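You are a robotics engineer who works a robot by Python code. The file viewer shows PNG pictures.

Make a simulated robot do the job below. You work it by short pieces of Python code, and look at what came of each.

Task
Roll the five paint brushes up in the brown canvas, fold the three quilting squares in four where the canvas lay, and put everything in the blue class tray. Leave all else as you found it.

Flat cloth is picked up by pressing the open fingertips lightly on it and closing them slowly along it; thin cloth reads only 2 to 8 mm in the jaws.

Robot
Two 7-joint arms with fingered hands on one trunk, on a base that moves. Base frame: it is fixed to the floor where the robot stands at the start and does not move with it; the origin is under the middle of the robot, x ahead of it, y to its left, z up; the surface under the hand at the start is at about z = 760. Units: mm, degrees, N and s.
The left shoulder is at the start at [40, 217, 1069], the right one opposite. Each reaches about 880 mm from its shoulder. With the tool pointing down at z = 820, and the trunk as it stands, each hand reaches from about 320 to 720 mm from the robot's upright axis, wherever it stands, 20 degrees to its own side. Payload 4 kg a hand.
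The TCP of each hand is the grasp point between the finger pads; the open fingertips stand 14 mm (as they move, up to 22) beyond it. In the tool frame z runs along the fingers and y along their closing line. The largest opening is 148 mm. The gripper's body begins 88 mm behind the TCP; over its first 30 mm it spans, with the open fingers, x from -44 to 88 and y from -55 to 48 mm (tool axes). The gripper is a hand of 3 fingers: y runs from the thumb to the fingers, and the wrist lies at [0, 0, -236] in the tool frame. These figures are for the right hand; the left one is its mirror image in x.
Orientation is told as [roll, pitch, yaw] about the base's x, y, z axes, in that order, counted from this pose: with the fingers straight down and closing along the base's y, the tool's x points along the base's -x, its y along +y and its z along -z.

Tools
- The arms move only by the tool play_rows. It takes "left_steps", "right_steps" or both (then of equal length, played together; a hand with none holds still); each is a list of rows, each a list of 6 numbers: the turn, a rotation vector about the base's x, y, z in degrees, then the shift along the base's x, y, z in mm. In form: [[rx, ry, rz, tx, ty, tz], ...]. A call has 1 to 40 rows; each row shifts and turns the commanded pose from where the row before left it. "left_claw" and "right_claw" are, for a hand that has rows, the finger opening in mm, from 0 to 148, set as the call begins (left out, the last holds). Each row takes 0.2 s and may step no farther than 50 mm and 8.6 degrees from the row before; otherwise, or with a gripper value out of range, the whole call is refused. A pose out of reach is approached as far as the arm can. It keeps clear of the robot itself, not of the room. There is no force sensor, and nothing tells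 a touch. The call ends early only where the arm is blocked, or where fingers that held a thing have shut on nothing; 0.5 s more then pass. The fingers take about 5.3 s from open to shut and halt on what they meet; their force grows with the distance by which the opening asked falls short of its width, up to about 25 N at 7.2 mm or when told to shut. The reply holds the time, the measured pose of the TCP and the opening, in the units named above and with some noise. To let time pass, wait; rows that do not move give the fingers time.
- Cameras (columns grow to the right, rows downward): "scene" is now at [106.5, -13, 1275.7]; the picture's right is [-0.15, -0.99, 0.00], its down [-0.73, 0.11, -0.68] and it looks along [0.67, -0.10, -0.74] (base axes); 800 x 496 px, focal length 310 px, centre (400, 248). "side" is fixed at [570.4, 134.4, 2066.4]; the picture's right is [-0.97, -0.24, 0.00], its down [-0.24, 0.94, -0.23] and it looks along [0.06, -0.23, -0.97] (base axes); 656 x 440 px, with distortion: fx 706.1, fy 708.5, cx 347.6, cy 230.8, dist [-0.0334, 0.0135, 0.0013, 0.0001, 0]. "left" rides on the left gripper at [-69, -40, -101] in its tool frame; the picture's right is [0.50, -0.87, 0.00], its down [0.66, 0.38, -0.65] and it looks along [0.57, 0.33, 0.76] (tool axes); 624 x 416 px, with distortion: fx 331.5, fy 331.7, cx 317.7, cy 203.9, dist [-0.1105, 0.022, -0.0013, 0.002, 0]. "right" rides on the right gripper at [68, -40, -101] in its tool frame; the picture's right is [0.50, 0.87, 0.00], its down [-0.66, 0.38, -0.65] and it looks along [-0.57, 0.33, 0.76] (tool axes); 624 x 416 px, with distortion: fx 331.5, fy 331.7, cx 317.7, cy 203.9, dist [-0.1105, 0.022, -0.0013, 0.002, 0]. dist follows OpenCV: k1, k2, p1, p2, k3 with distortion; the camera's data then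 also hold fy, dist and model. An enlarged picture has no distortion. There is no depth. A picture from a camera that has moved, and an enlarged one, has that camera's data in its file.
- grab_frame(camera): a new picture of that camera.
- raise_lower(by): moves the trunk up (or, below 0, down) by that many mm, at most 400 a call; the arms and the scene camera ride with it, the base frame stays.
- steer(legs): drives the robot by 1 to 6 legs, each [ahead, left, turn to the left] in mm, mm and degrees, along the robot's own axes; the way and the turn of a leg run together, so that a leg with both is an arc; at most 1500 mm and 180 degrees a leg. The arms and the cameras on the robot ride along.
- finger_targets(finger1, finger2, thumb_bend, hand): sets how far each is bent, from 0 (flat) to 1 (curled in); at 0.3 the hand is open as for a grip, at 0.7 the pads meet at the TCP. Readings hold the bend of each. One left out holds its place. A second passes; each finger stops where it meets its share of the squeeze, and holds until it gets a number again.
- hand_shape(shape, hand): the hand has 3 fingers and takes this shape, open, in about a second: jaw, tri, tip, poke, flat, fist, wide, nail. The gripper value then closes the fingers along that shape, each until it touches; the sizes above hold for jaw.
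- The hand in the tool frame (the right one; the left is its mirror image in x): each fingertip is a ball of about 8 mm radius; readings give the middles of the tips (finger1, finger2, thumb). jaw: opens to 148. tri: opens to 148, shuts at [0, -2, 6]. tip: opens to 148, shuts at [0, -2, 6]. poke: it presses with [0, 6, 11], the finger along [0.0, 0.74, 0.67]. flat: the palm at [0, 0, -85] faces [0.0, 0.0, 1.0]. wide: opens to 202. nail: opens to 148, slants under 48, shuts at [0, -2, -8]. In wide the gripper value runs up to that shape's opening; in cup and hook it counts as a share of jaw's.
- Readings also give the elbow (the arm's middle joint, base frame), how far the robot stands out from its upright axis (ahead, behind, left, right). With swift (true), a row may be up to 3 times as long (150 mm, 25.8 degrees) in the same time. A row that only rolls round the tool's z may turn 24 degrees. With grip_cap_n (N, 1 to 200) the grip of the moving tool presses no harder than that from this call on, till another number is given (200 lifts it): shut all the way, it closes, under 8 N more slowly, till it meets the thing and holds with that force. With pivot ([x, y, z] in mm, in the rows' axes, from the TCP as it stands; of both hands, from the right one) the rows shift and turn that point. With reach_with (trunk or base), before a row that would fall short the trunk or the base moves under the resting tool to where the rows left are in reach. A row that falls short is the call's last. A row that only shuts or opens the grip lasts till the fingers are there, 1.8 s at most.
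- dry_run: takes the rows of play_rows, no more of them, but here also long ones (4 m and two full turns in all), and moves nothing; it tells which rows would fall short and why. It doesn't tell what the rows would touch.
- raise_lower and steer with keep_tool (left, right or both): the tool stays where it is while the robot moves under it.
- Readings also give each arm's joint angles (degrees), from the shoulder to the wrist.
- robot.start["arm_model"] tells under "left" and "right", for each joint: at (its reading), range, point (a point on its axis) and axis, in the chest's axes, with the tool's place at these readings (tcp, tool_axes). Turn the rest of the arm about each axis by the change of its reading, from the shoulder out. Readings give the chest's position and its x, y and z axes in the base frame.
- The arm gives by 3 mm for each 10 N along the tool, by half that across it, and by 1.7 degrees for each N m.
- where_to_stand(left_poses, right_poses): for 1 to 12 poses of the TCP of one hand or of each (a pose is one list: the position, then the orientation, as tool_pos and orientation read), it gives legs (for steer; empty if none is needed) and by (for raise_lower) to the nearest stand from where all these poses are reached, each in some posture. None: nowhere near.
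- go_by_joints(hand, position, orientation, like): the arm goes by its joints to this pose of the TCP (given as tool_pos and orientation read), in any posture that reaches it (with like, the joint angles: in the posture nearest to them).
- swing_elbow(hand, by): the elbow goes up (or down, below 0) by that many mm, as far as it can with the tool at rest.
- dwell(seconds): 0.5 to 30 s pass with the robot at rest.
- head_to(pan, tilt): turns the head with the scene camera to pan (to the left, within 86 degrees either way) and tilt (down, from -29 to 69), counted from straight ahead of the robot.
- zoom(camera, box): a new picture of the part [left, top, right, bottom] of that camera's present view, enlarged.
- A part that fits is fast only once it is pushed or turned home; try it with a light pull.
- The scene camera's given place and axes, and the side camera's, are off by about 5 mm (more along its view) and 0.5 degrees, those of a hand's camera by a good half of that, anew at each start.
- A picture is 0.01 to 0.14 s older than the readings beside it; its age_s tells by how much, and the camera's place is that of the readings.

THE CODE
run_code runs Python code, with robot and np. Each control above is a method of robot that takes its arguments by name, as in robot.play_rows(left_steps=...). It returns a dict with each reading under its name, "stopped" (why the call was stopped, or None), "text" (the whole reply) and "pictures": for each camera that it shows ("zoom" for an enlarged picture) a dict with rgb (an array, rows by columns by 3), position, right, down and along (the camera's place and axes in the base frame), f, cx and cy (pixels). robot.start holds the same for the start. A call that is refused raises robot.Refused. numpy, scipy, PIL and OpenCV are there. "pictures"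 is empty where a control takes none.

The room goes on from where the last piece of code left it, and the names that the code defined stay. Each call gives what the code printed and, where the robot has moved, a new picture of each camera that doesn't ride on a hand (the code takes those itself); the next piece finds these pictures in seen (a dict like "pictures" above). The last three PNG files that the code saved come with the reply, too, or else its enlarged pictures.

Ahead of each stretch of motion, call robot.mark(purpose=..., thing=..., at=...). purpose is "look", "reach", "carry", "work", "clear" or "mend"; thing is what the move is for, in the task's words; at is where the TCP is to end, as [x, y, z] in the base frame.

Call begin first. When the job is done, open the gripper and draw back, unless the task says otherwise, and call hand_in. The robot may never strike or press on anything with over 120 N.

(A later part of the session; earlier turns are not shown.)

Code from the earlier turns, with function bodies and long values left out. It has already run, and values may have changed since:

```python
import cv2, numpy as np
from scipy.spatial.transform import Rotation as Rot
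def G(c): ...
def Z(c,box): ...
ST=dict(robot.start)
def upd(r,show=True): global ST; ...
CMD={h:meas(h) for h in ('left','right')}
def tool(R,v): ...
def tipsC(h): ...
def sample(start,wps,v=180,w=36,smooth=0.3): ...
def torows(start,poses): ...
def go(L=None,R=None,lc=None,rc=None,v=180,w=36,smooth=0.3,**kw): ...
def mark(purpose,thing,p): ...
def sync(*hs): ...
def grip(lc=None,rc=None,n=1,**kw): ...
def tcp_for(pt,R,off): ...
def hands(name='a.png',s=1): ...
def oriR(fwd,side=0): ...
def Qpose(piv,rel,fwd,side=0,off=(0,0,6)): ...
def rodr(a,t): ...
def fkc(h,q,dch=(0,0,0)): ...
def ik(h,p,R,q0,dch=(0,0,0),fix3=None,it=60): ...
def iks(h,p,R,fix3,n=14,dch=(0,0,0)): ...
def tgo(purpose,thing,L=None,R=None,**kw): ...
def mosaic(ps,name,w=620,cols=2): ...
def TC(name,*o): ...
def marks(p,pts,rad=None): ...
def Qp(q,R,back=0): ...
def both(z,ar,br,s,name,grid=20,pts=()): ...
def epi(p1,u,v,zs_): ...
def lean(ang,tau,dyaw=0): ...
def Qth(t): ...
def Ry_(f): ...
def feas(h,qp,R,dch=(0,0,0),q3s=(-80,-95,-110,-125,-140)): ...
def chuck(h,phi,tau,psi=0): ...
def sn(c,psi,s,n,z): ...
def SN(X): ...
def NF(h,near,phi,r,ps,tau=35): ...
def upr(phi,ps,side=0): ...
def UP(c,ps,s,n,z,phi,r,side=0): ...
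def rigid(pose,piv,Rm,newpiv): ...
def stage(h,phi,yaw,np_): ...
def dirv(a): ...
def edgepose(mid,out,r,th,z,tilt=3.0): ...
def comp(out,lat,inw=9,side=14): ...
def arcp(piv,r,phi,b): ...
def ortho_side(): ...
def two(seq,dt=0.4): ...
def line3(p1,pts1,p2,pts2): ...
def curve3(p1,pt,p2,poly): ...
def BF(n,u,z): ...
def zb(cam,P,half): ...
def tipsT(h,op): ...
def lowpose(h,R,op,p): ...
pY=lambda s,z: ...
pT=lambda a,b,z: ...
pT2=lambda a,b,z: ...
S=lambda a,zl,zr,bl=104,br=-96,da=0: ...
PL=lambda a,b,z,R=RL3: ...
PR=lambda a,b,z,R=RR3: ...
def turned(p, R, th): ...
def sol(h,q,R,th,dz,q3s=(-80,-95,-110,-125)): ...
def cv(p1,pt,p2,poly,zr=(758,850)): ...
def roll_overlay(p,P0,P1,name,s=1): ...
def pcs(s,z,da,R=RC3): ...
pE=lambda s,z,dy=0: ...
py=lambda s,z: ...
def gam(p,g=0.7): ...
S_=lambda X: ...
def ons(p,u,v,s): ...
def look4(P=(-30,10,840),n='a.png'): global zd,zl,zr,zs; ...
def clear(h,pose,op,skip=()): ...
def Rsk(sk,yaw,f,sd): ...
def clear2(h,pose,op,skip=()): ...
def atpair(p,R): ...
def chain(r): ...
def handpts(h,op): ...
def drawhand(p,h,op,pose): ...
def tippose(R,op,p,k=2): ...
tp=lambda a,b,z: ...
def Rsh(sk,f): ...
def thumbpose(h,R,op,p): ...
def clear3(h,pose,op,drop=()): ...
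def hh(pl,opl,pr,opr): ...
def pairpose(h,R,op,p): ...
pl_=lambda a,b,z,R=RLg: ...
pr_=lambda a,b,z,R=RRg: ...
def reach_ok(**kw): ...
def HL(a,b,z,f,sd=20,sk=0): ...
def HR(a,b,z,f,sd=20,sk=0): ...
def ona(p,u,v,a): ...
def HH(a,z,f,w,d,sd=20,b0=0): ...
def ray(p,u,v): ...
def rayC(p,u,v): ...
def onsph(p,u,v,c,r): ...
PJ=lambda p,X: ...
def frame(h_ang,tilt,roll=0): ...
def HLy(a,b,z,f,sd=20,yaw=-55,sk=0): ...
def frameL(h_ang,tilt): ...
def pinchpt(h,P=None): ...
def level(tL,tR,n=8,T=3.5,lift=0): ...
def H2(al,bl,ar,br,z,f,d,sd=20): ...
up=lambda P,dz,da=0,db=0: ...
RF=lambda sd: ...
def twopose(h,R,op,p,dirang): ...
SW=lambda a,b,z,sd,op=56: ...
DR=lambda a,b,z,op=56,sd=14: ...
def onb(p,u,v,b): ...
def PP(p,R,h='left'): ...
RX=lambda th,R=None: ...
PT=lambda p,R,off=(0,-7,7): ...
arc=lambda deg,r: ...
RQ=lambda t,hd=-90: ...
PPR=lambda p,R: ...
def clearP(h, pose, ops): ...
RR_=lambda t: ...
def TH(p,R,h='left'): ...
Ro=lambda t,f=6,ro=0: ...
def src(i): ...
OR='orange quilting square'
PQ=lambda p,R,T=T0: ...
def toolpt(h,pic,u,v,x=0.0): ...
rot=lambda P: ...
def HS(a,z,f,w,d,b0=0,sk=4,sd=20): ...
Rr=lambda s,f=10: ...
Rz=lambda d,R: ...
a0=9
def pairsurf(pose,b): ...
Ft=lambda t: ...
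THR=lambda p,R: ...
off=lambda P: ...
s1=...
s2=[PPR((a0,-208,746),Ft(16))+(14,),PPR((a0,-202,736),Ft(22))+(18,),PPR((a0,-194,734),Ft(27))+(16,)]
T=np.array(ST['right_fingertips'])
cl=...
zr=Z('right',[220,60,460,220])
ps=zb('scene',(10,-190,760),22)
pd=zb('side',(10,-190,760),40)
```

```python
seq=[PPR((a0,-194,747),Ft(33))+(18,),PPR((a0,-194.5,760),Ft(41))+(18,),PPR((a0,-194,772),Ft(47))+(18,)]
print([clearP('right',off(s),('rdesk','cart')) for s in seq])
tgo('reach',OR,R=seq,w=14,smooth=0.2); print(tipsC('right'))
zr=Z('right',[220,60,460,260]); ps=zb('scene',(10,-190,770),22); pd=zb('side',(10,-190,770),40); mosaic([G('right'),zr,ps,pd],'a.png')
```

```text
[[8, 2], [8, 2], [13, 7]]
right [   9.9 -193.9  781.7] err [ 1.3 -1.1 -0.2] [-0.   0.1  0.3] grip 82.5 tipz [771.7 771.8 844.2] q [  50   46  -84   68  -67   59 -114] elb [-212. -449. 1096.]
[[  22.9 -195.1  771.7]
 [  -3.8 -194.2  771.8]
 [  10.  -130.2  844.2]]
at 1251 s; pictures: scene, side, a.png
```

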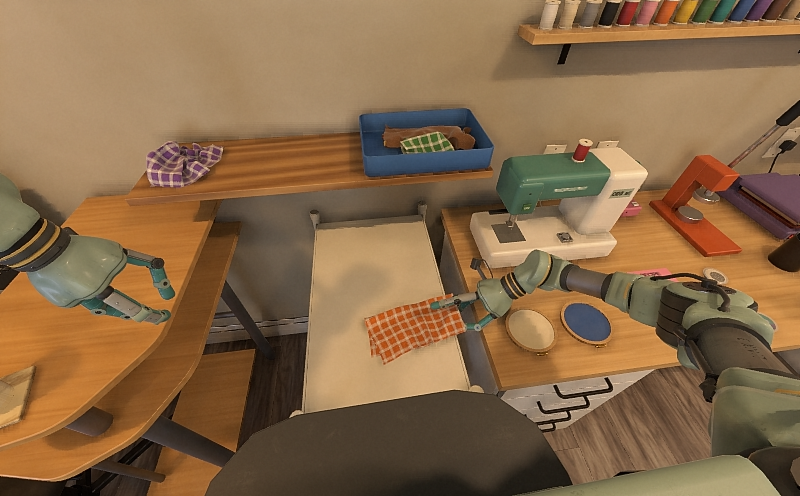

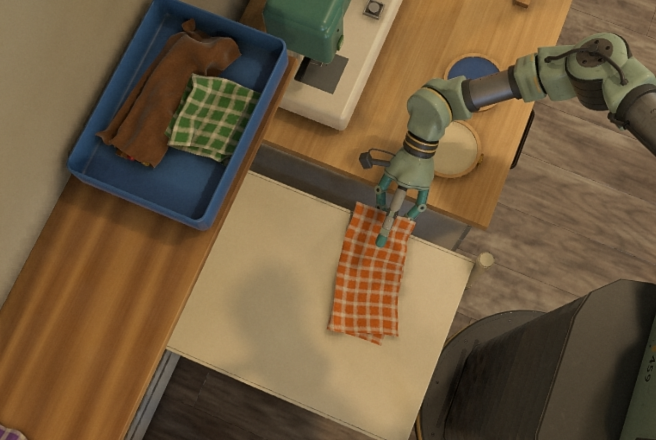

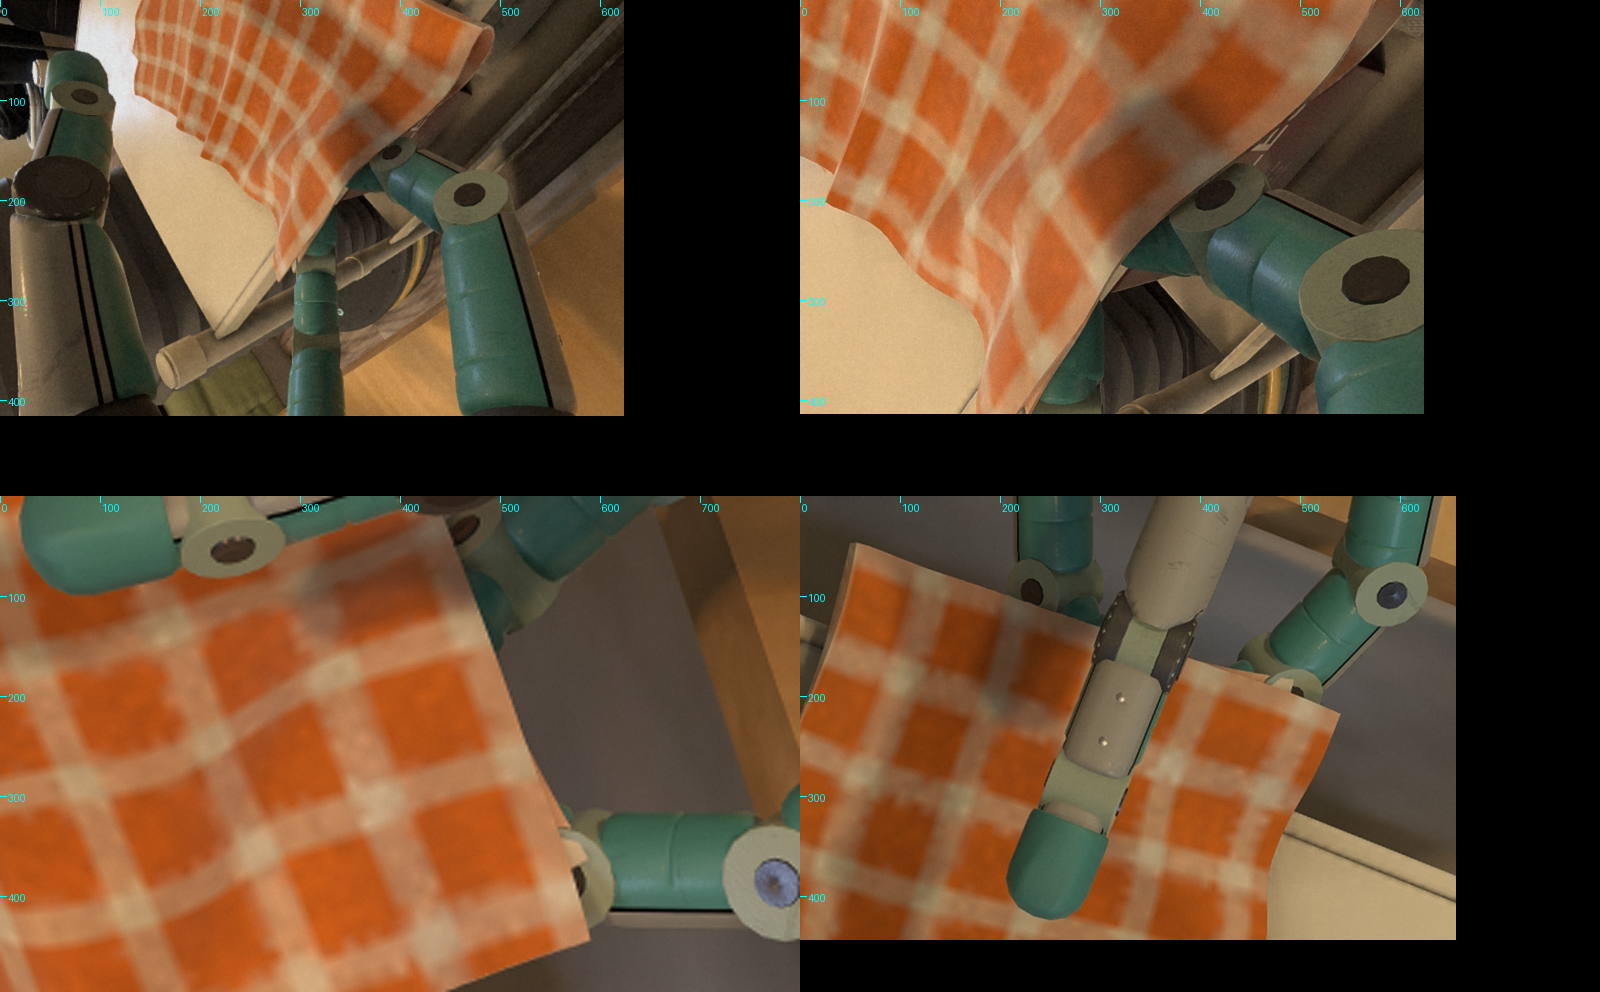

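```python
mark('reach',OR,CMD['right'][0])
upd(robot.finger_targets(thumb_bend=0.6,hand='right'),False); print(ST['right_fingertips'])
tgo('reach',OR,R=[('wait',1.6)],rc=0,grip_cap_n=9)
print(ST['right_fingertips'])
zr=Z('right',[230,100,420,230]); ps=zb('scene',(10,-190,775),30); mosaic([G('right'),zr,ps],'a.png')
```

```text
[[13.1, 8.1, 5.9], [-13.5, 7.9, 5.8], [-0.5, -26.9, 5.3]]
right [   9.9 -193.9  781.8] err [ 1.3 -1.1 -0.1] [0.1 0.2 0.2] grip 0.0 tipz [772.7 773.1 784.9] q [  50   46  -84   68  -67   59 -114] elb [-212. -449. 1096.]
[[5.1, 3.3, 9.8], [-4.5, 4.0, 8.5], [0.3, -11.7, 8.0]]
at 1255 s; pictures: scene, side, a.png
```

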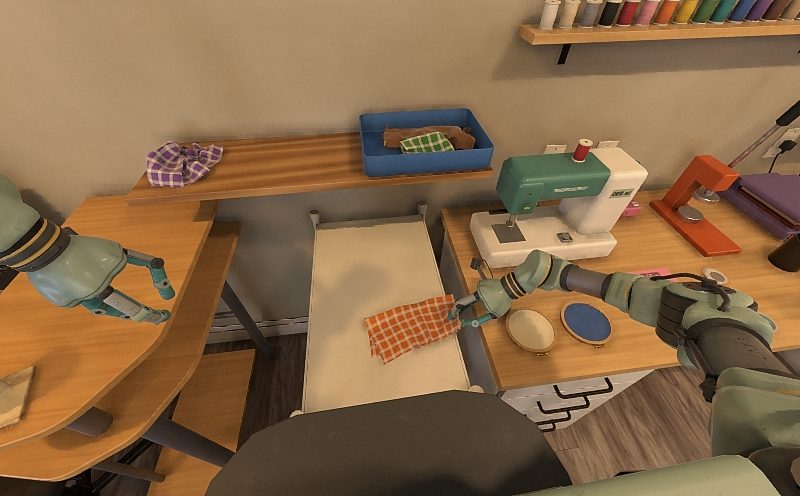

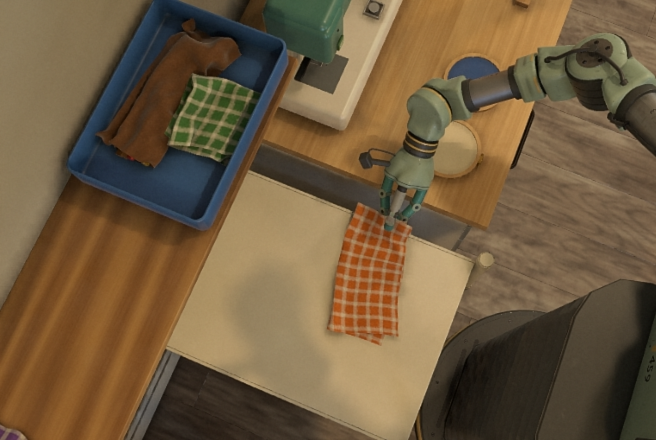

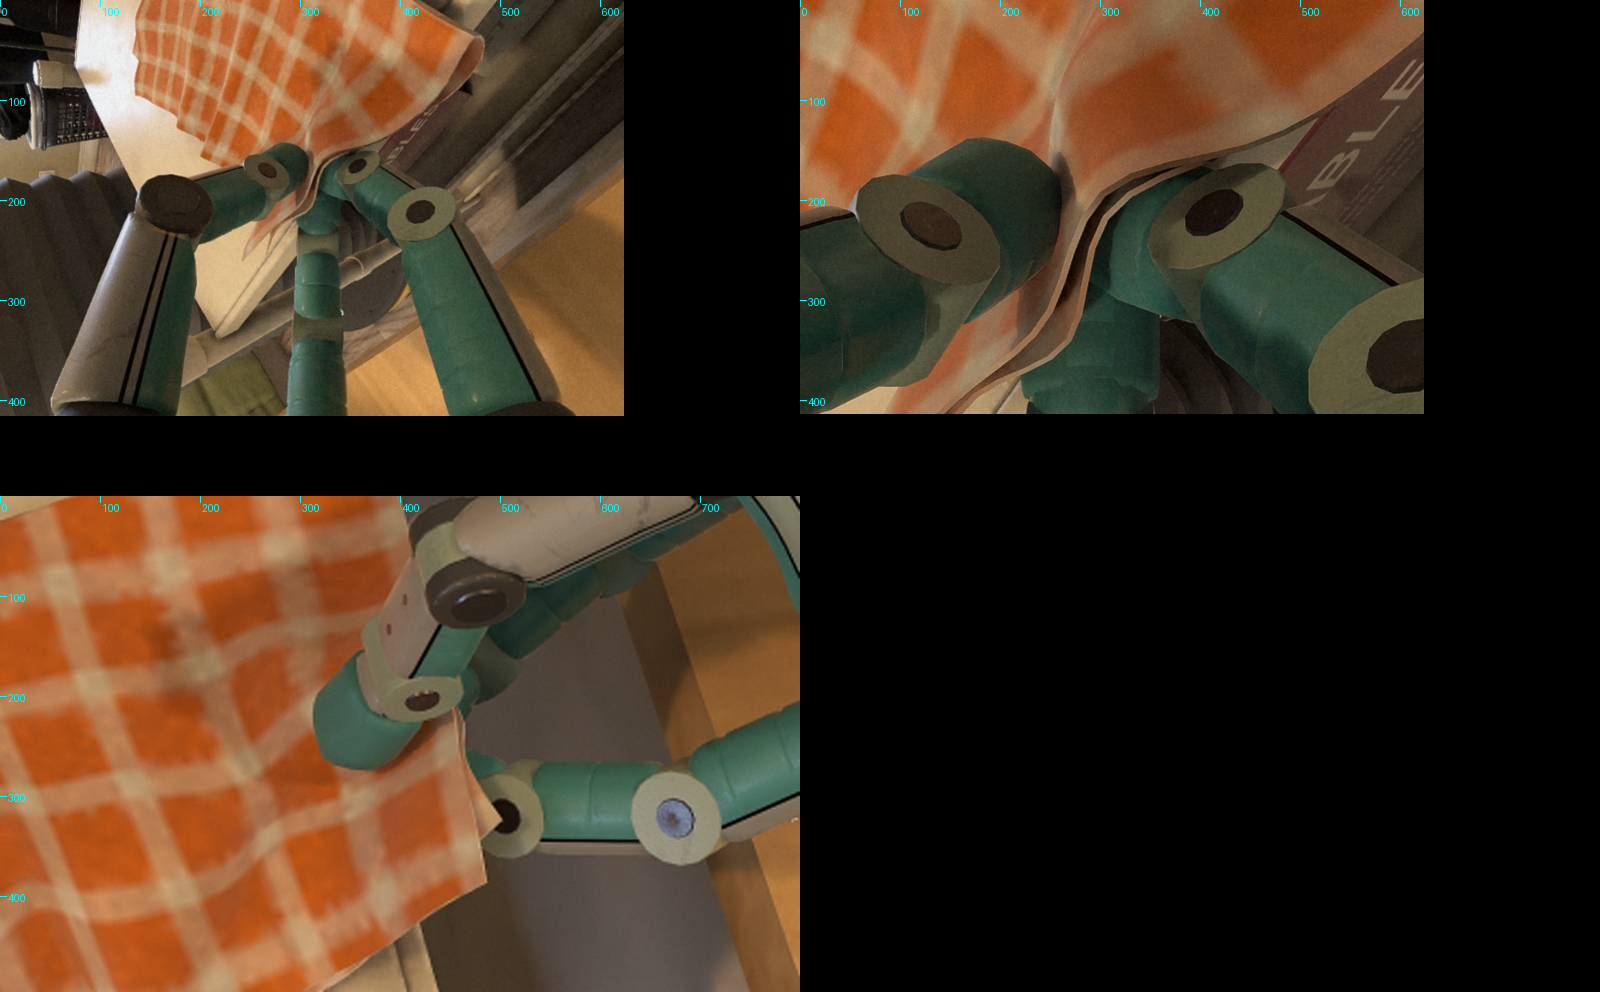

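```python
oR=np.array([0,-4.0,8.6]); PO=lambda a,b,z,t,hd=90: PT((a,b,z),frame(hd,t,90),oR)
path=[PO(9,-180,815,38)+(70,),PO(8,-150,900,22)+(120,),PO(6,-90,985,12)+(130,),PO(4,20,1020,10)+(140,),PO(2,170,1018,12)+(130,),PO(2,218,1008,14)+(80,),PO(2,222,990,14)+(50,)]
print([hh(CMD['left'],27,p,0) for p in path])
tgo('mend',OR,R=path,smooth=0.6,grip_cap_n=9,w=30)
mosaic([zb('scene',(2,215,880),110),G('left'),G('right')],'a.png')
```

```text
[529, 462, 380, 266, 121, 80, 79]
right [  2.8 214.6 996.9] err [ 0.8 -1.5 -0.5] [-0.2  0.1  0.2] grip 0.0 tipz [986.6 987.7 993.3] q [  91  -10 -100   68 -105   79  -34] elb [ -82. -109. 1271.]
at 1262 s; pictures: scene, side, a.png
```

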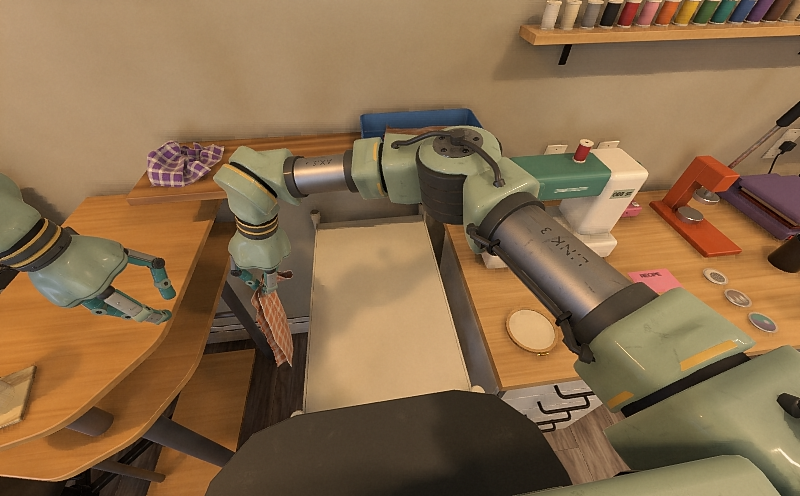

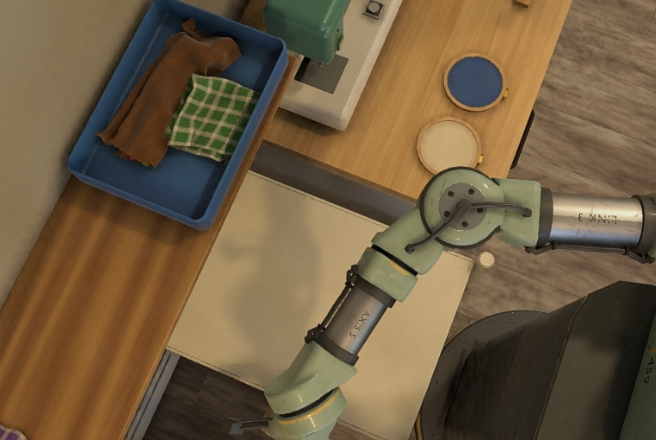

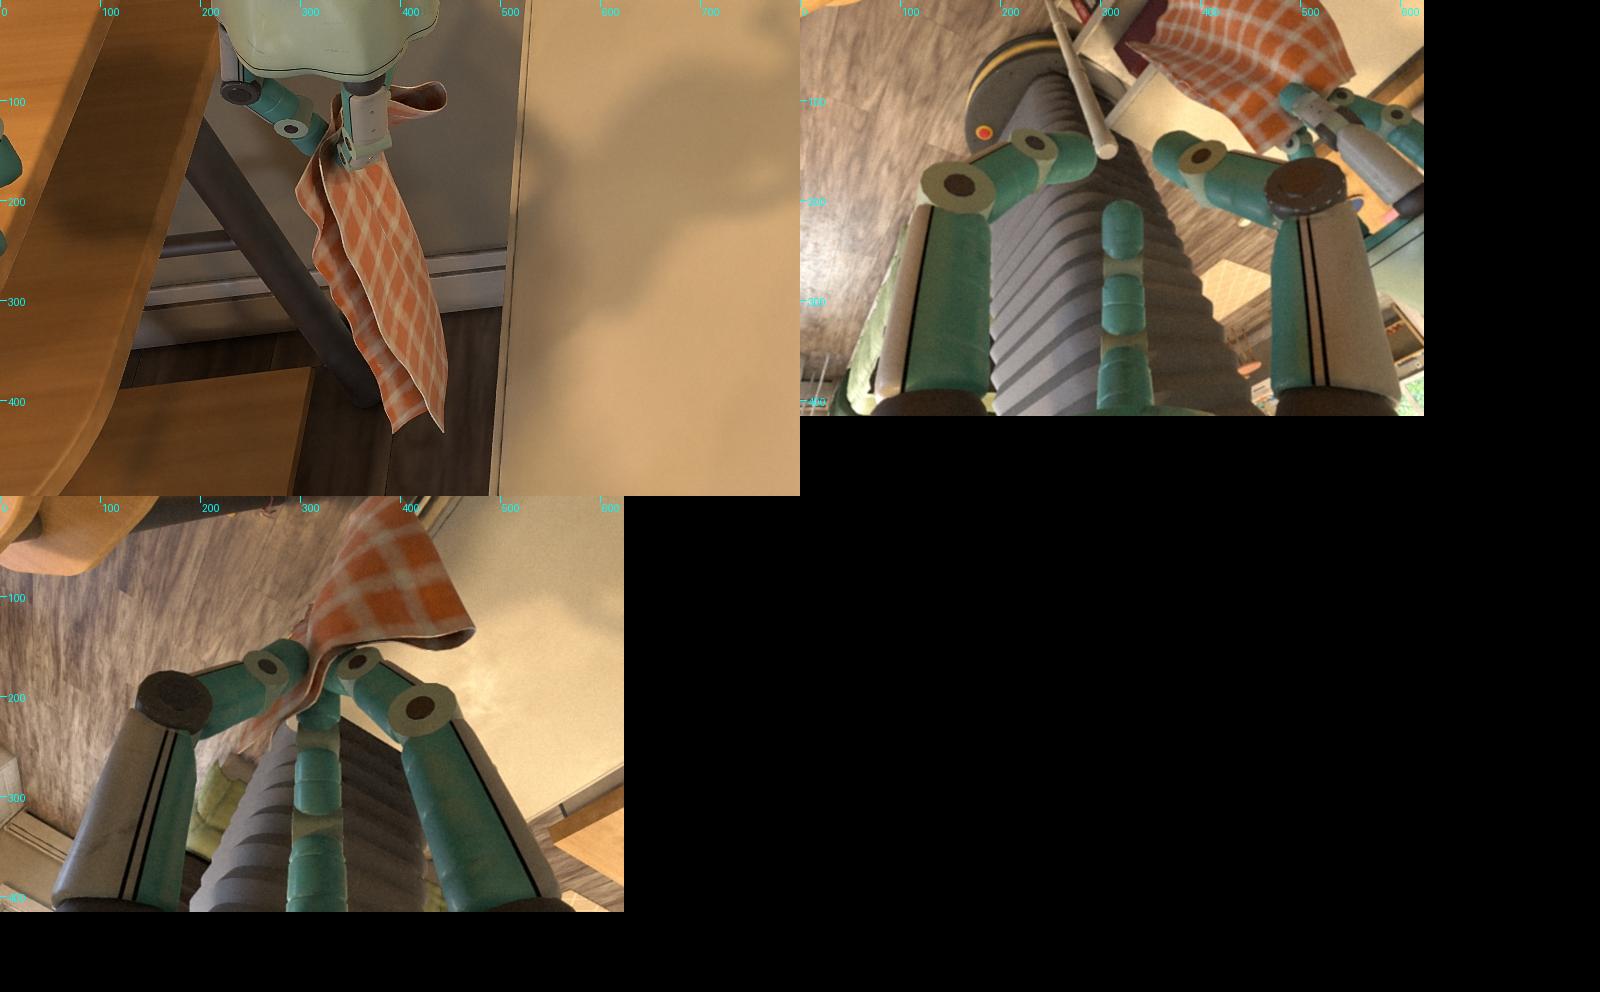

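```python
path=[PO(2,220,925,14)+(90,),PO(2,175,895,17)+(100,),PO(2,105,866,22)+(115,),PO(2,20,846,26)+(120,),PO(2,-72,838,26)+(110,)]
tgo('mend',OR,R=path,smooth=0.45,grip_cap_n=9,w=30)
both(764,(-100,120),(-160,160),2.8,'a.png'); mosaic([zb('scene',(10,-40,800),75),Z('left',[360,0,600,190]),G('right')],'b.png')
```

```text
right [  2.8 -81.5 843.6] err [ 0.8 -2.1 -0.4] [-0.   0.1  0.1] grip 0.0 tipz [833.3 834.2 843.1] q [  72   37 -103   95 -106   53  -48] elb [-137. -403. 1169.]
at 1267 s; pictures: scene, side, a.png, b.png
```

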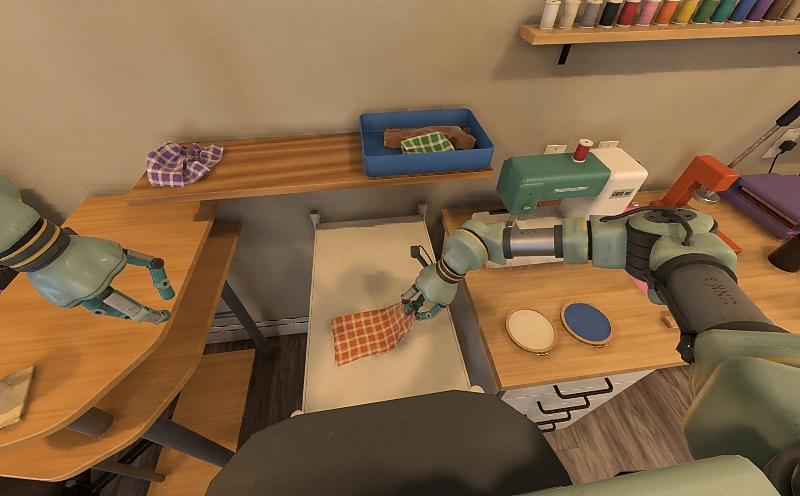

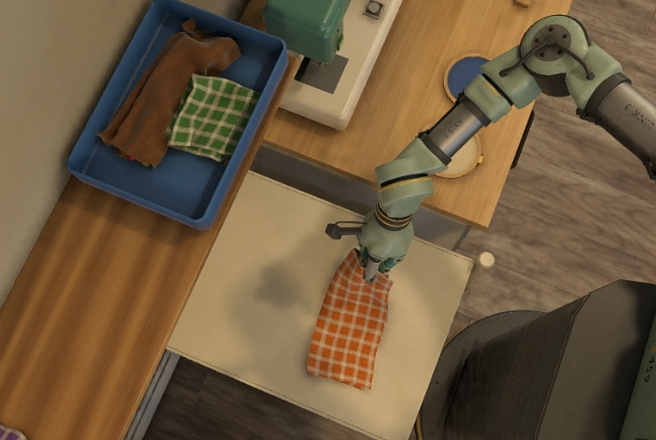

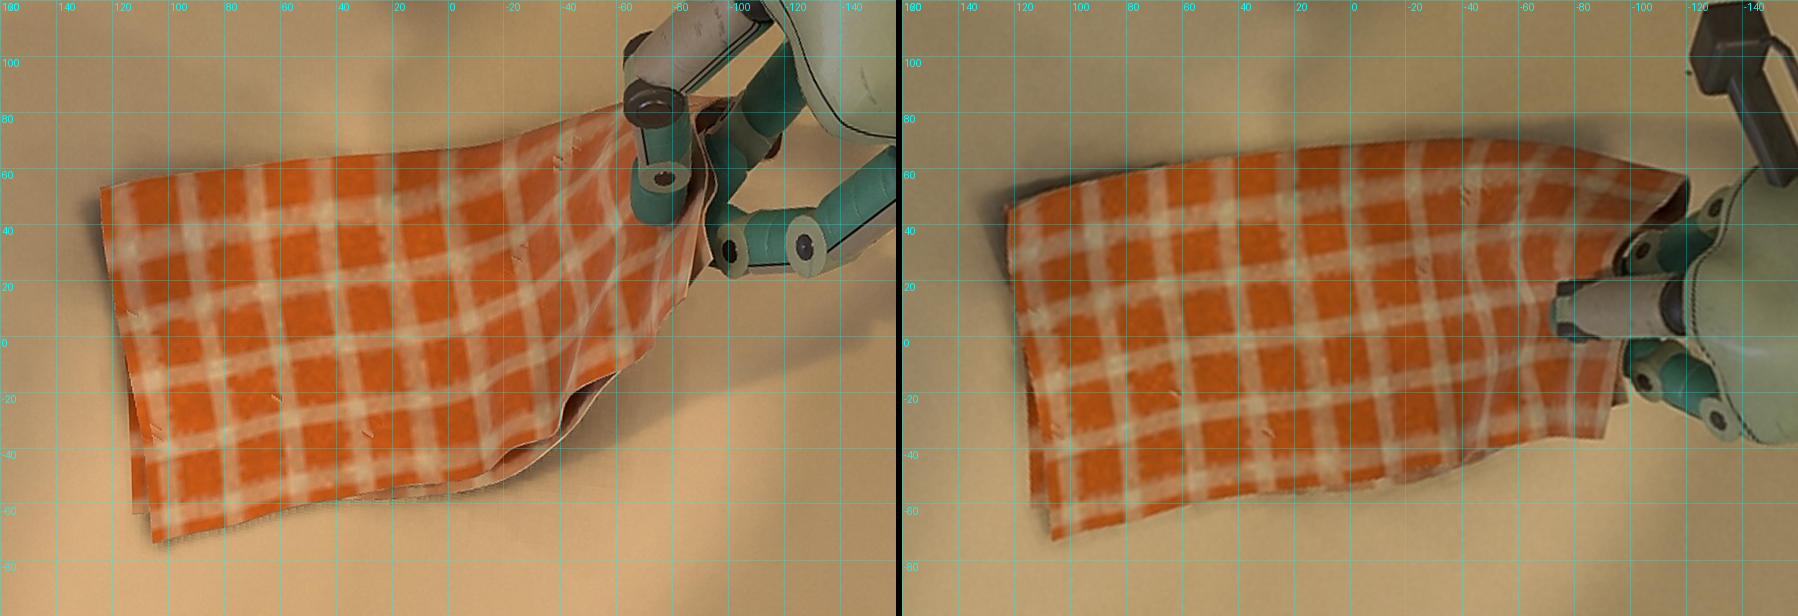

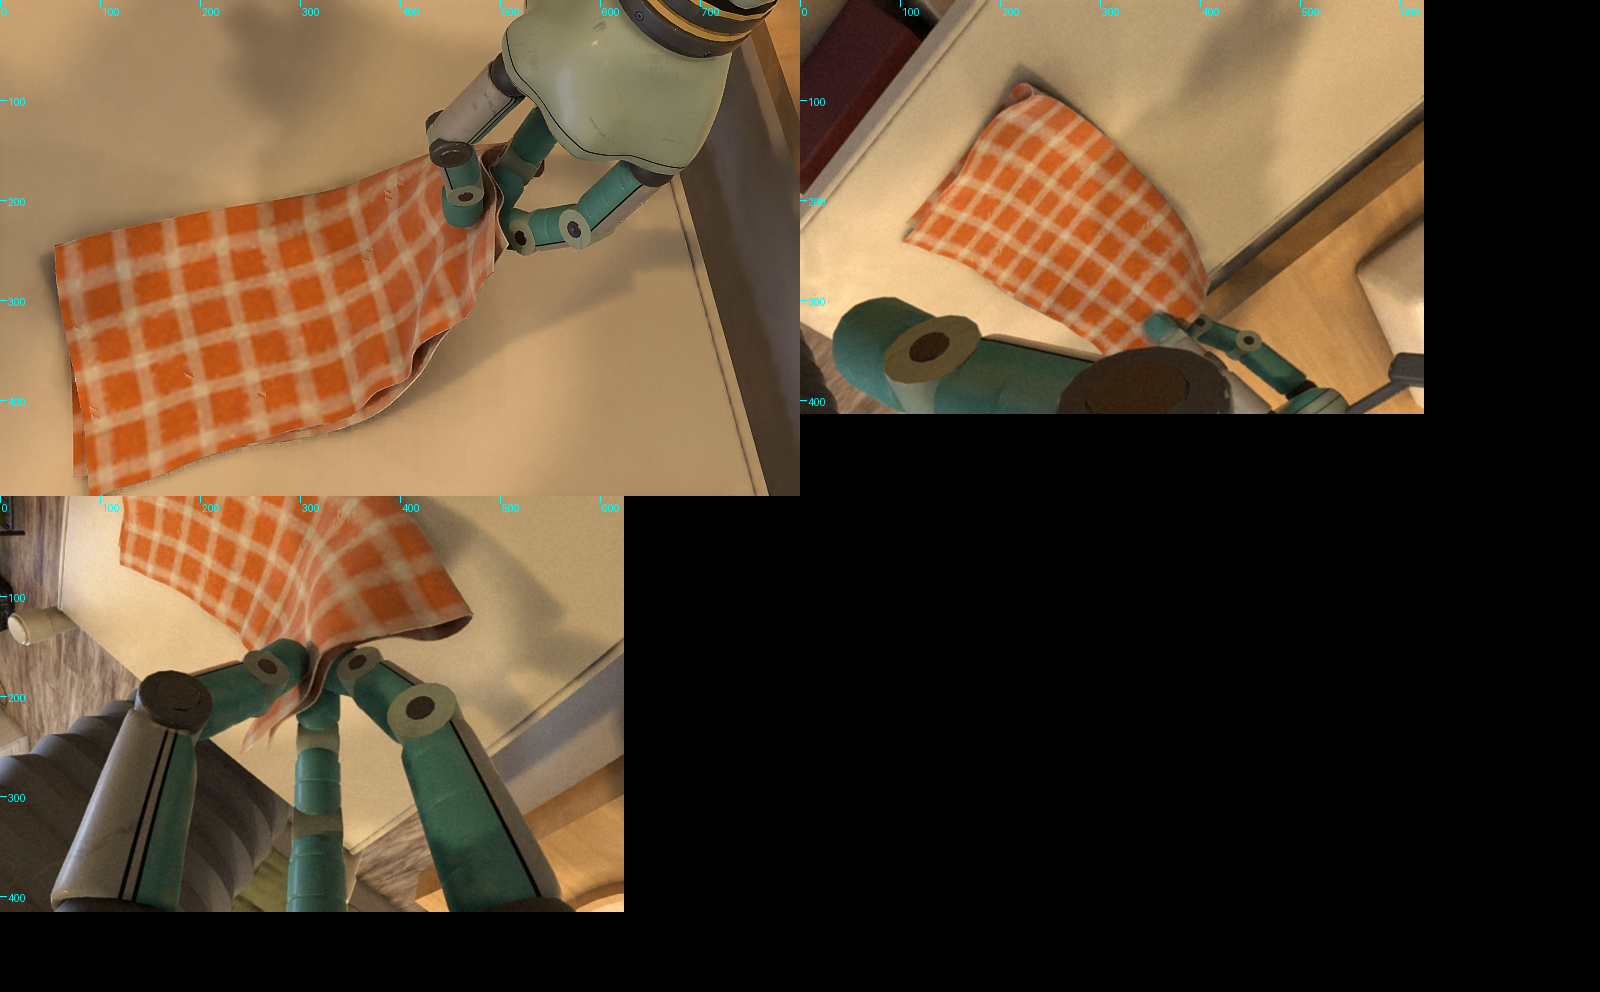

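```python
hd=98.6; c0=np.array([-5.,-8,765]); uu=dirv(hd)
RFo=lambda t,f=0: Rot.from_euler('y',-f,degrees=True)*frame(hd,t,90)
FP=lambda s,h,t,f=0,dv=0: PT(c0+uu*s+dirv(hd-90)*dv+np.array([0,0,h]),RFo(t,f),oR)
arc1=[FP(-42,85,14,2)+(70,),FP(0,95,0,5)+(80,),FP(45,85,-16,8)+(80,),FP(72,65,-25,10)+(70,)]
for tt in (-30,-27,-24,-20):
    arc2=[FP(92,36,tt,10),FP(96,17,tt,10),FP(110,18,tt+3,10),FP(140,22,tt+12,10),FP(150,60,-5,10)]
    print(tt,reach_ok(R=arc1+arc2))
tgo('work',OR,R=arc1,smooth=0.4,grip_cap_n=9,w=30)
both(766,(-100,100),(-50,170),4,'a.png'); mosaic([zb('scene',(0,50,800),55),Z('left',[360,0,560,160]),G('right')],'b.png')
```

```text
-30 True
-27 True
-24 True
-20 True
right [-16.9  61.6 839.5] err [ 0.5 -1.6  0.2] [-0.3  0.  -0.1] grip 0.0 tipz [833.2 833.  827.9] q [  81  -17 -125   70 -131   99  -32] elb [-102.  -75. 1201.]
at 1272 s; pictures: scene, side, a.png, b.png
```

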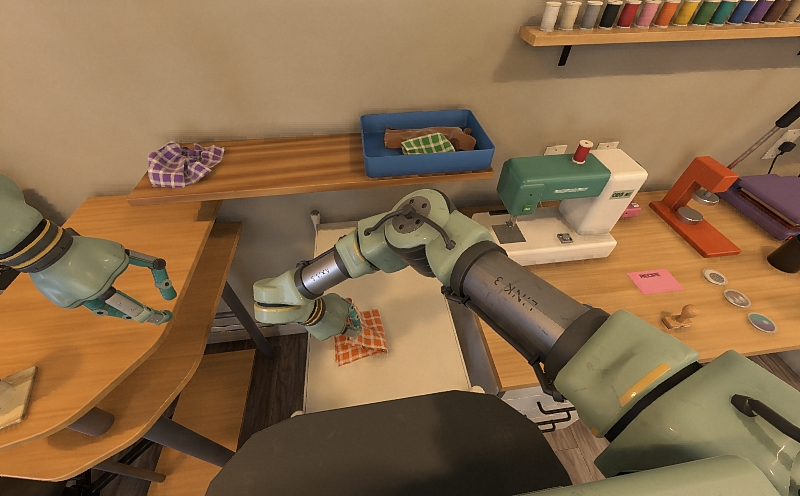

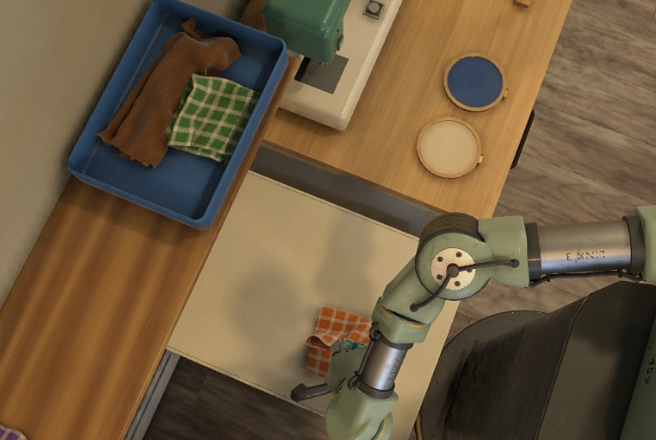

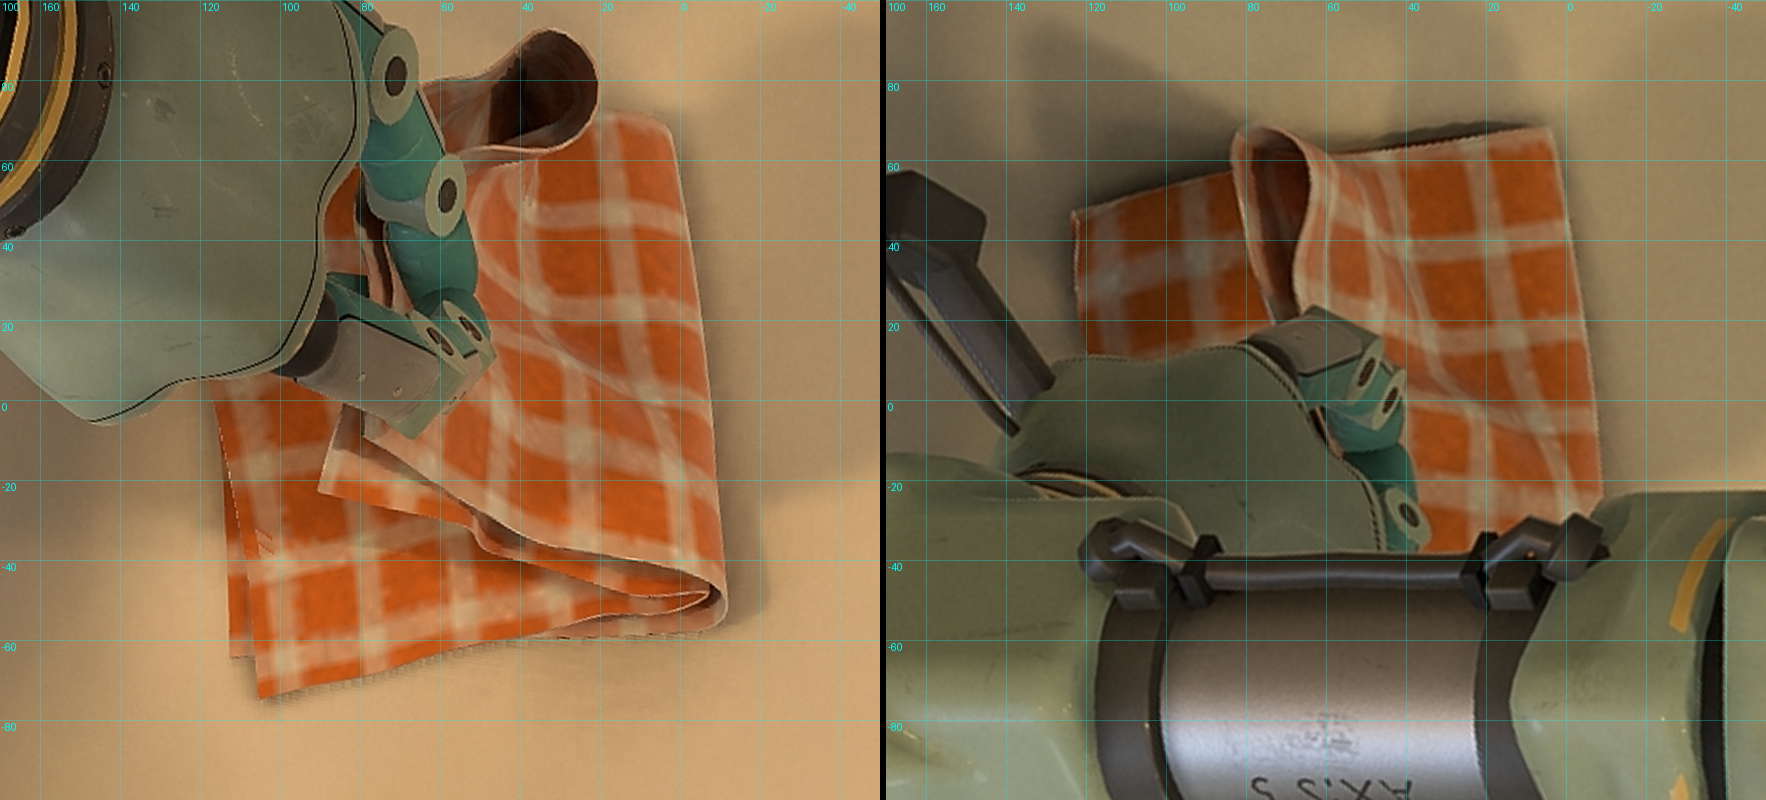

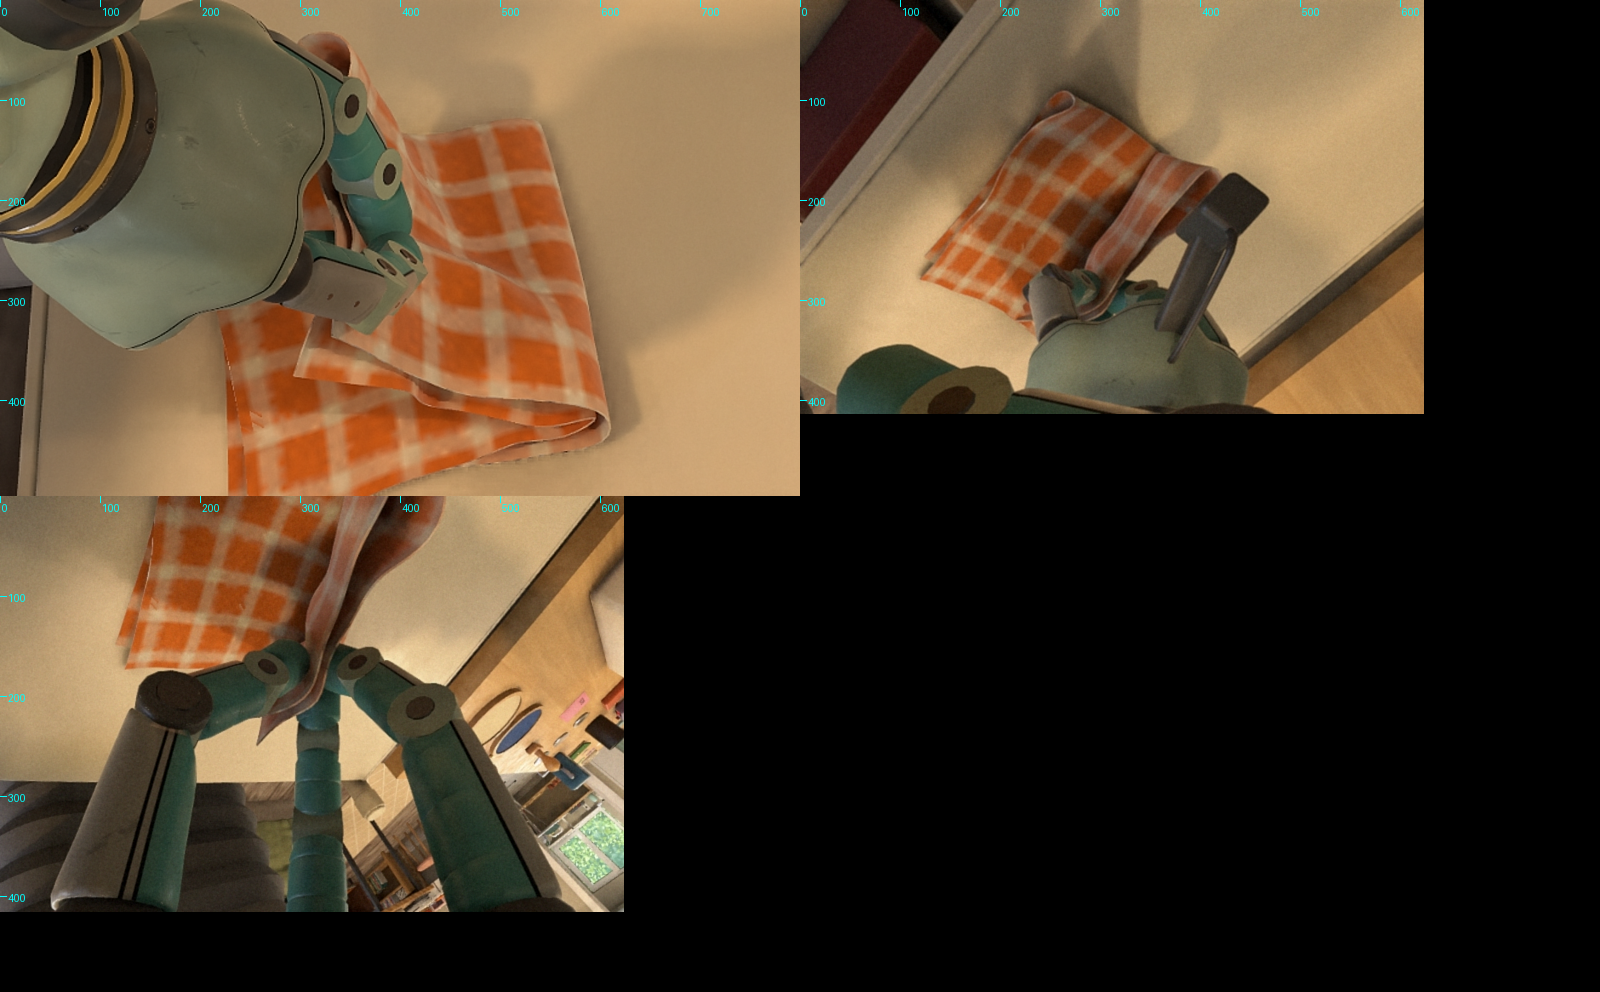

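```python
arc2=[FP(87,41,-29,10)+(45,),FP(93,19,-30,10)+(35,)]
tgo('work',OR,R=arc2,smooth=0.3,grip_cap_n=9,w=30)
both(766,(-100,100),(-50,170),4,'a.png'); mosaic([zb('scene',(-10,70,780),50),Z('left',[360,0,560,160]),G('right'),zb('side',(0,70,780),70)],'b.png')
```

```text
right [-20.5  83.  792.5] err [ 0.1 -1.8 -0.8] [-0.1  0.3  0.1] grip 0.0 tipz [786.8 786.7 780.3] q [  66  -23 -119   49 -148  110  -46] elb [-146.  -38. 1127.]
at 1274 s; pictures: scene, side, a.png, b.png
```

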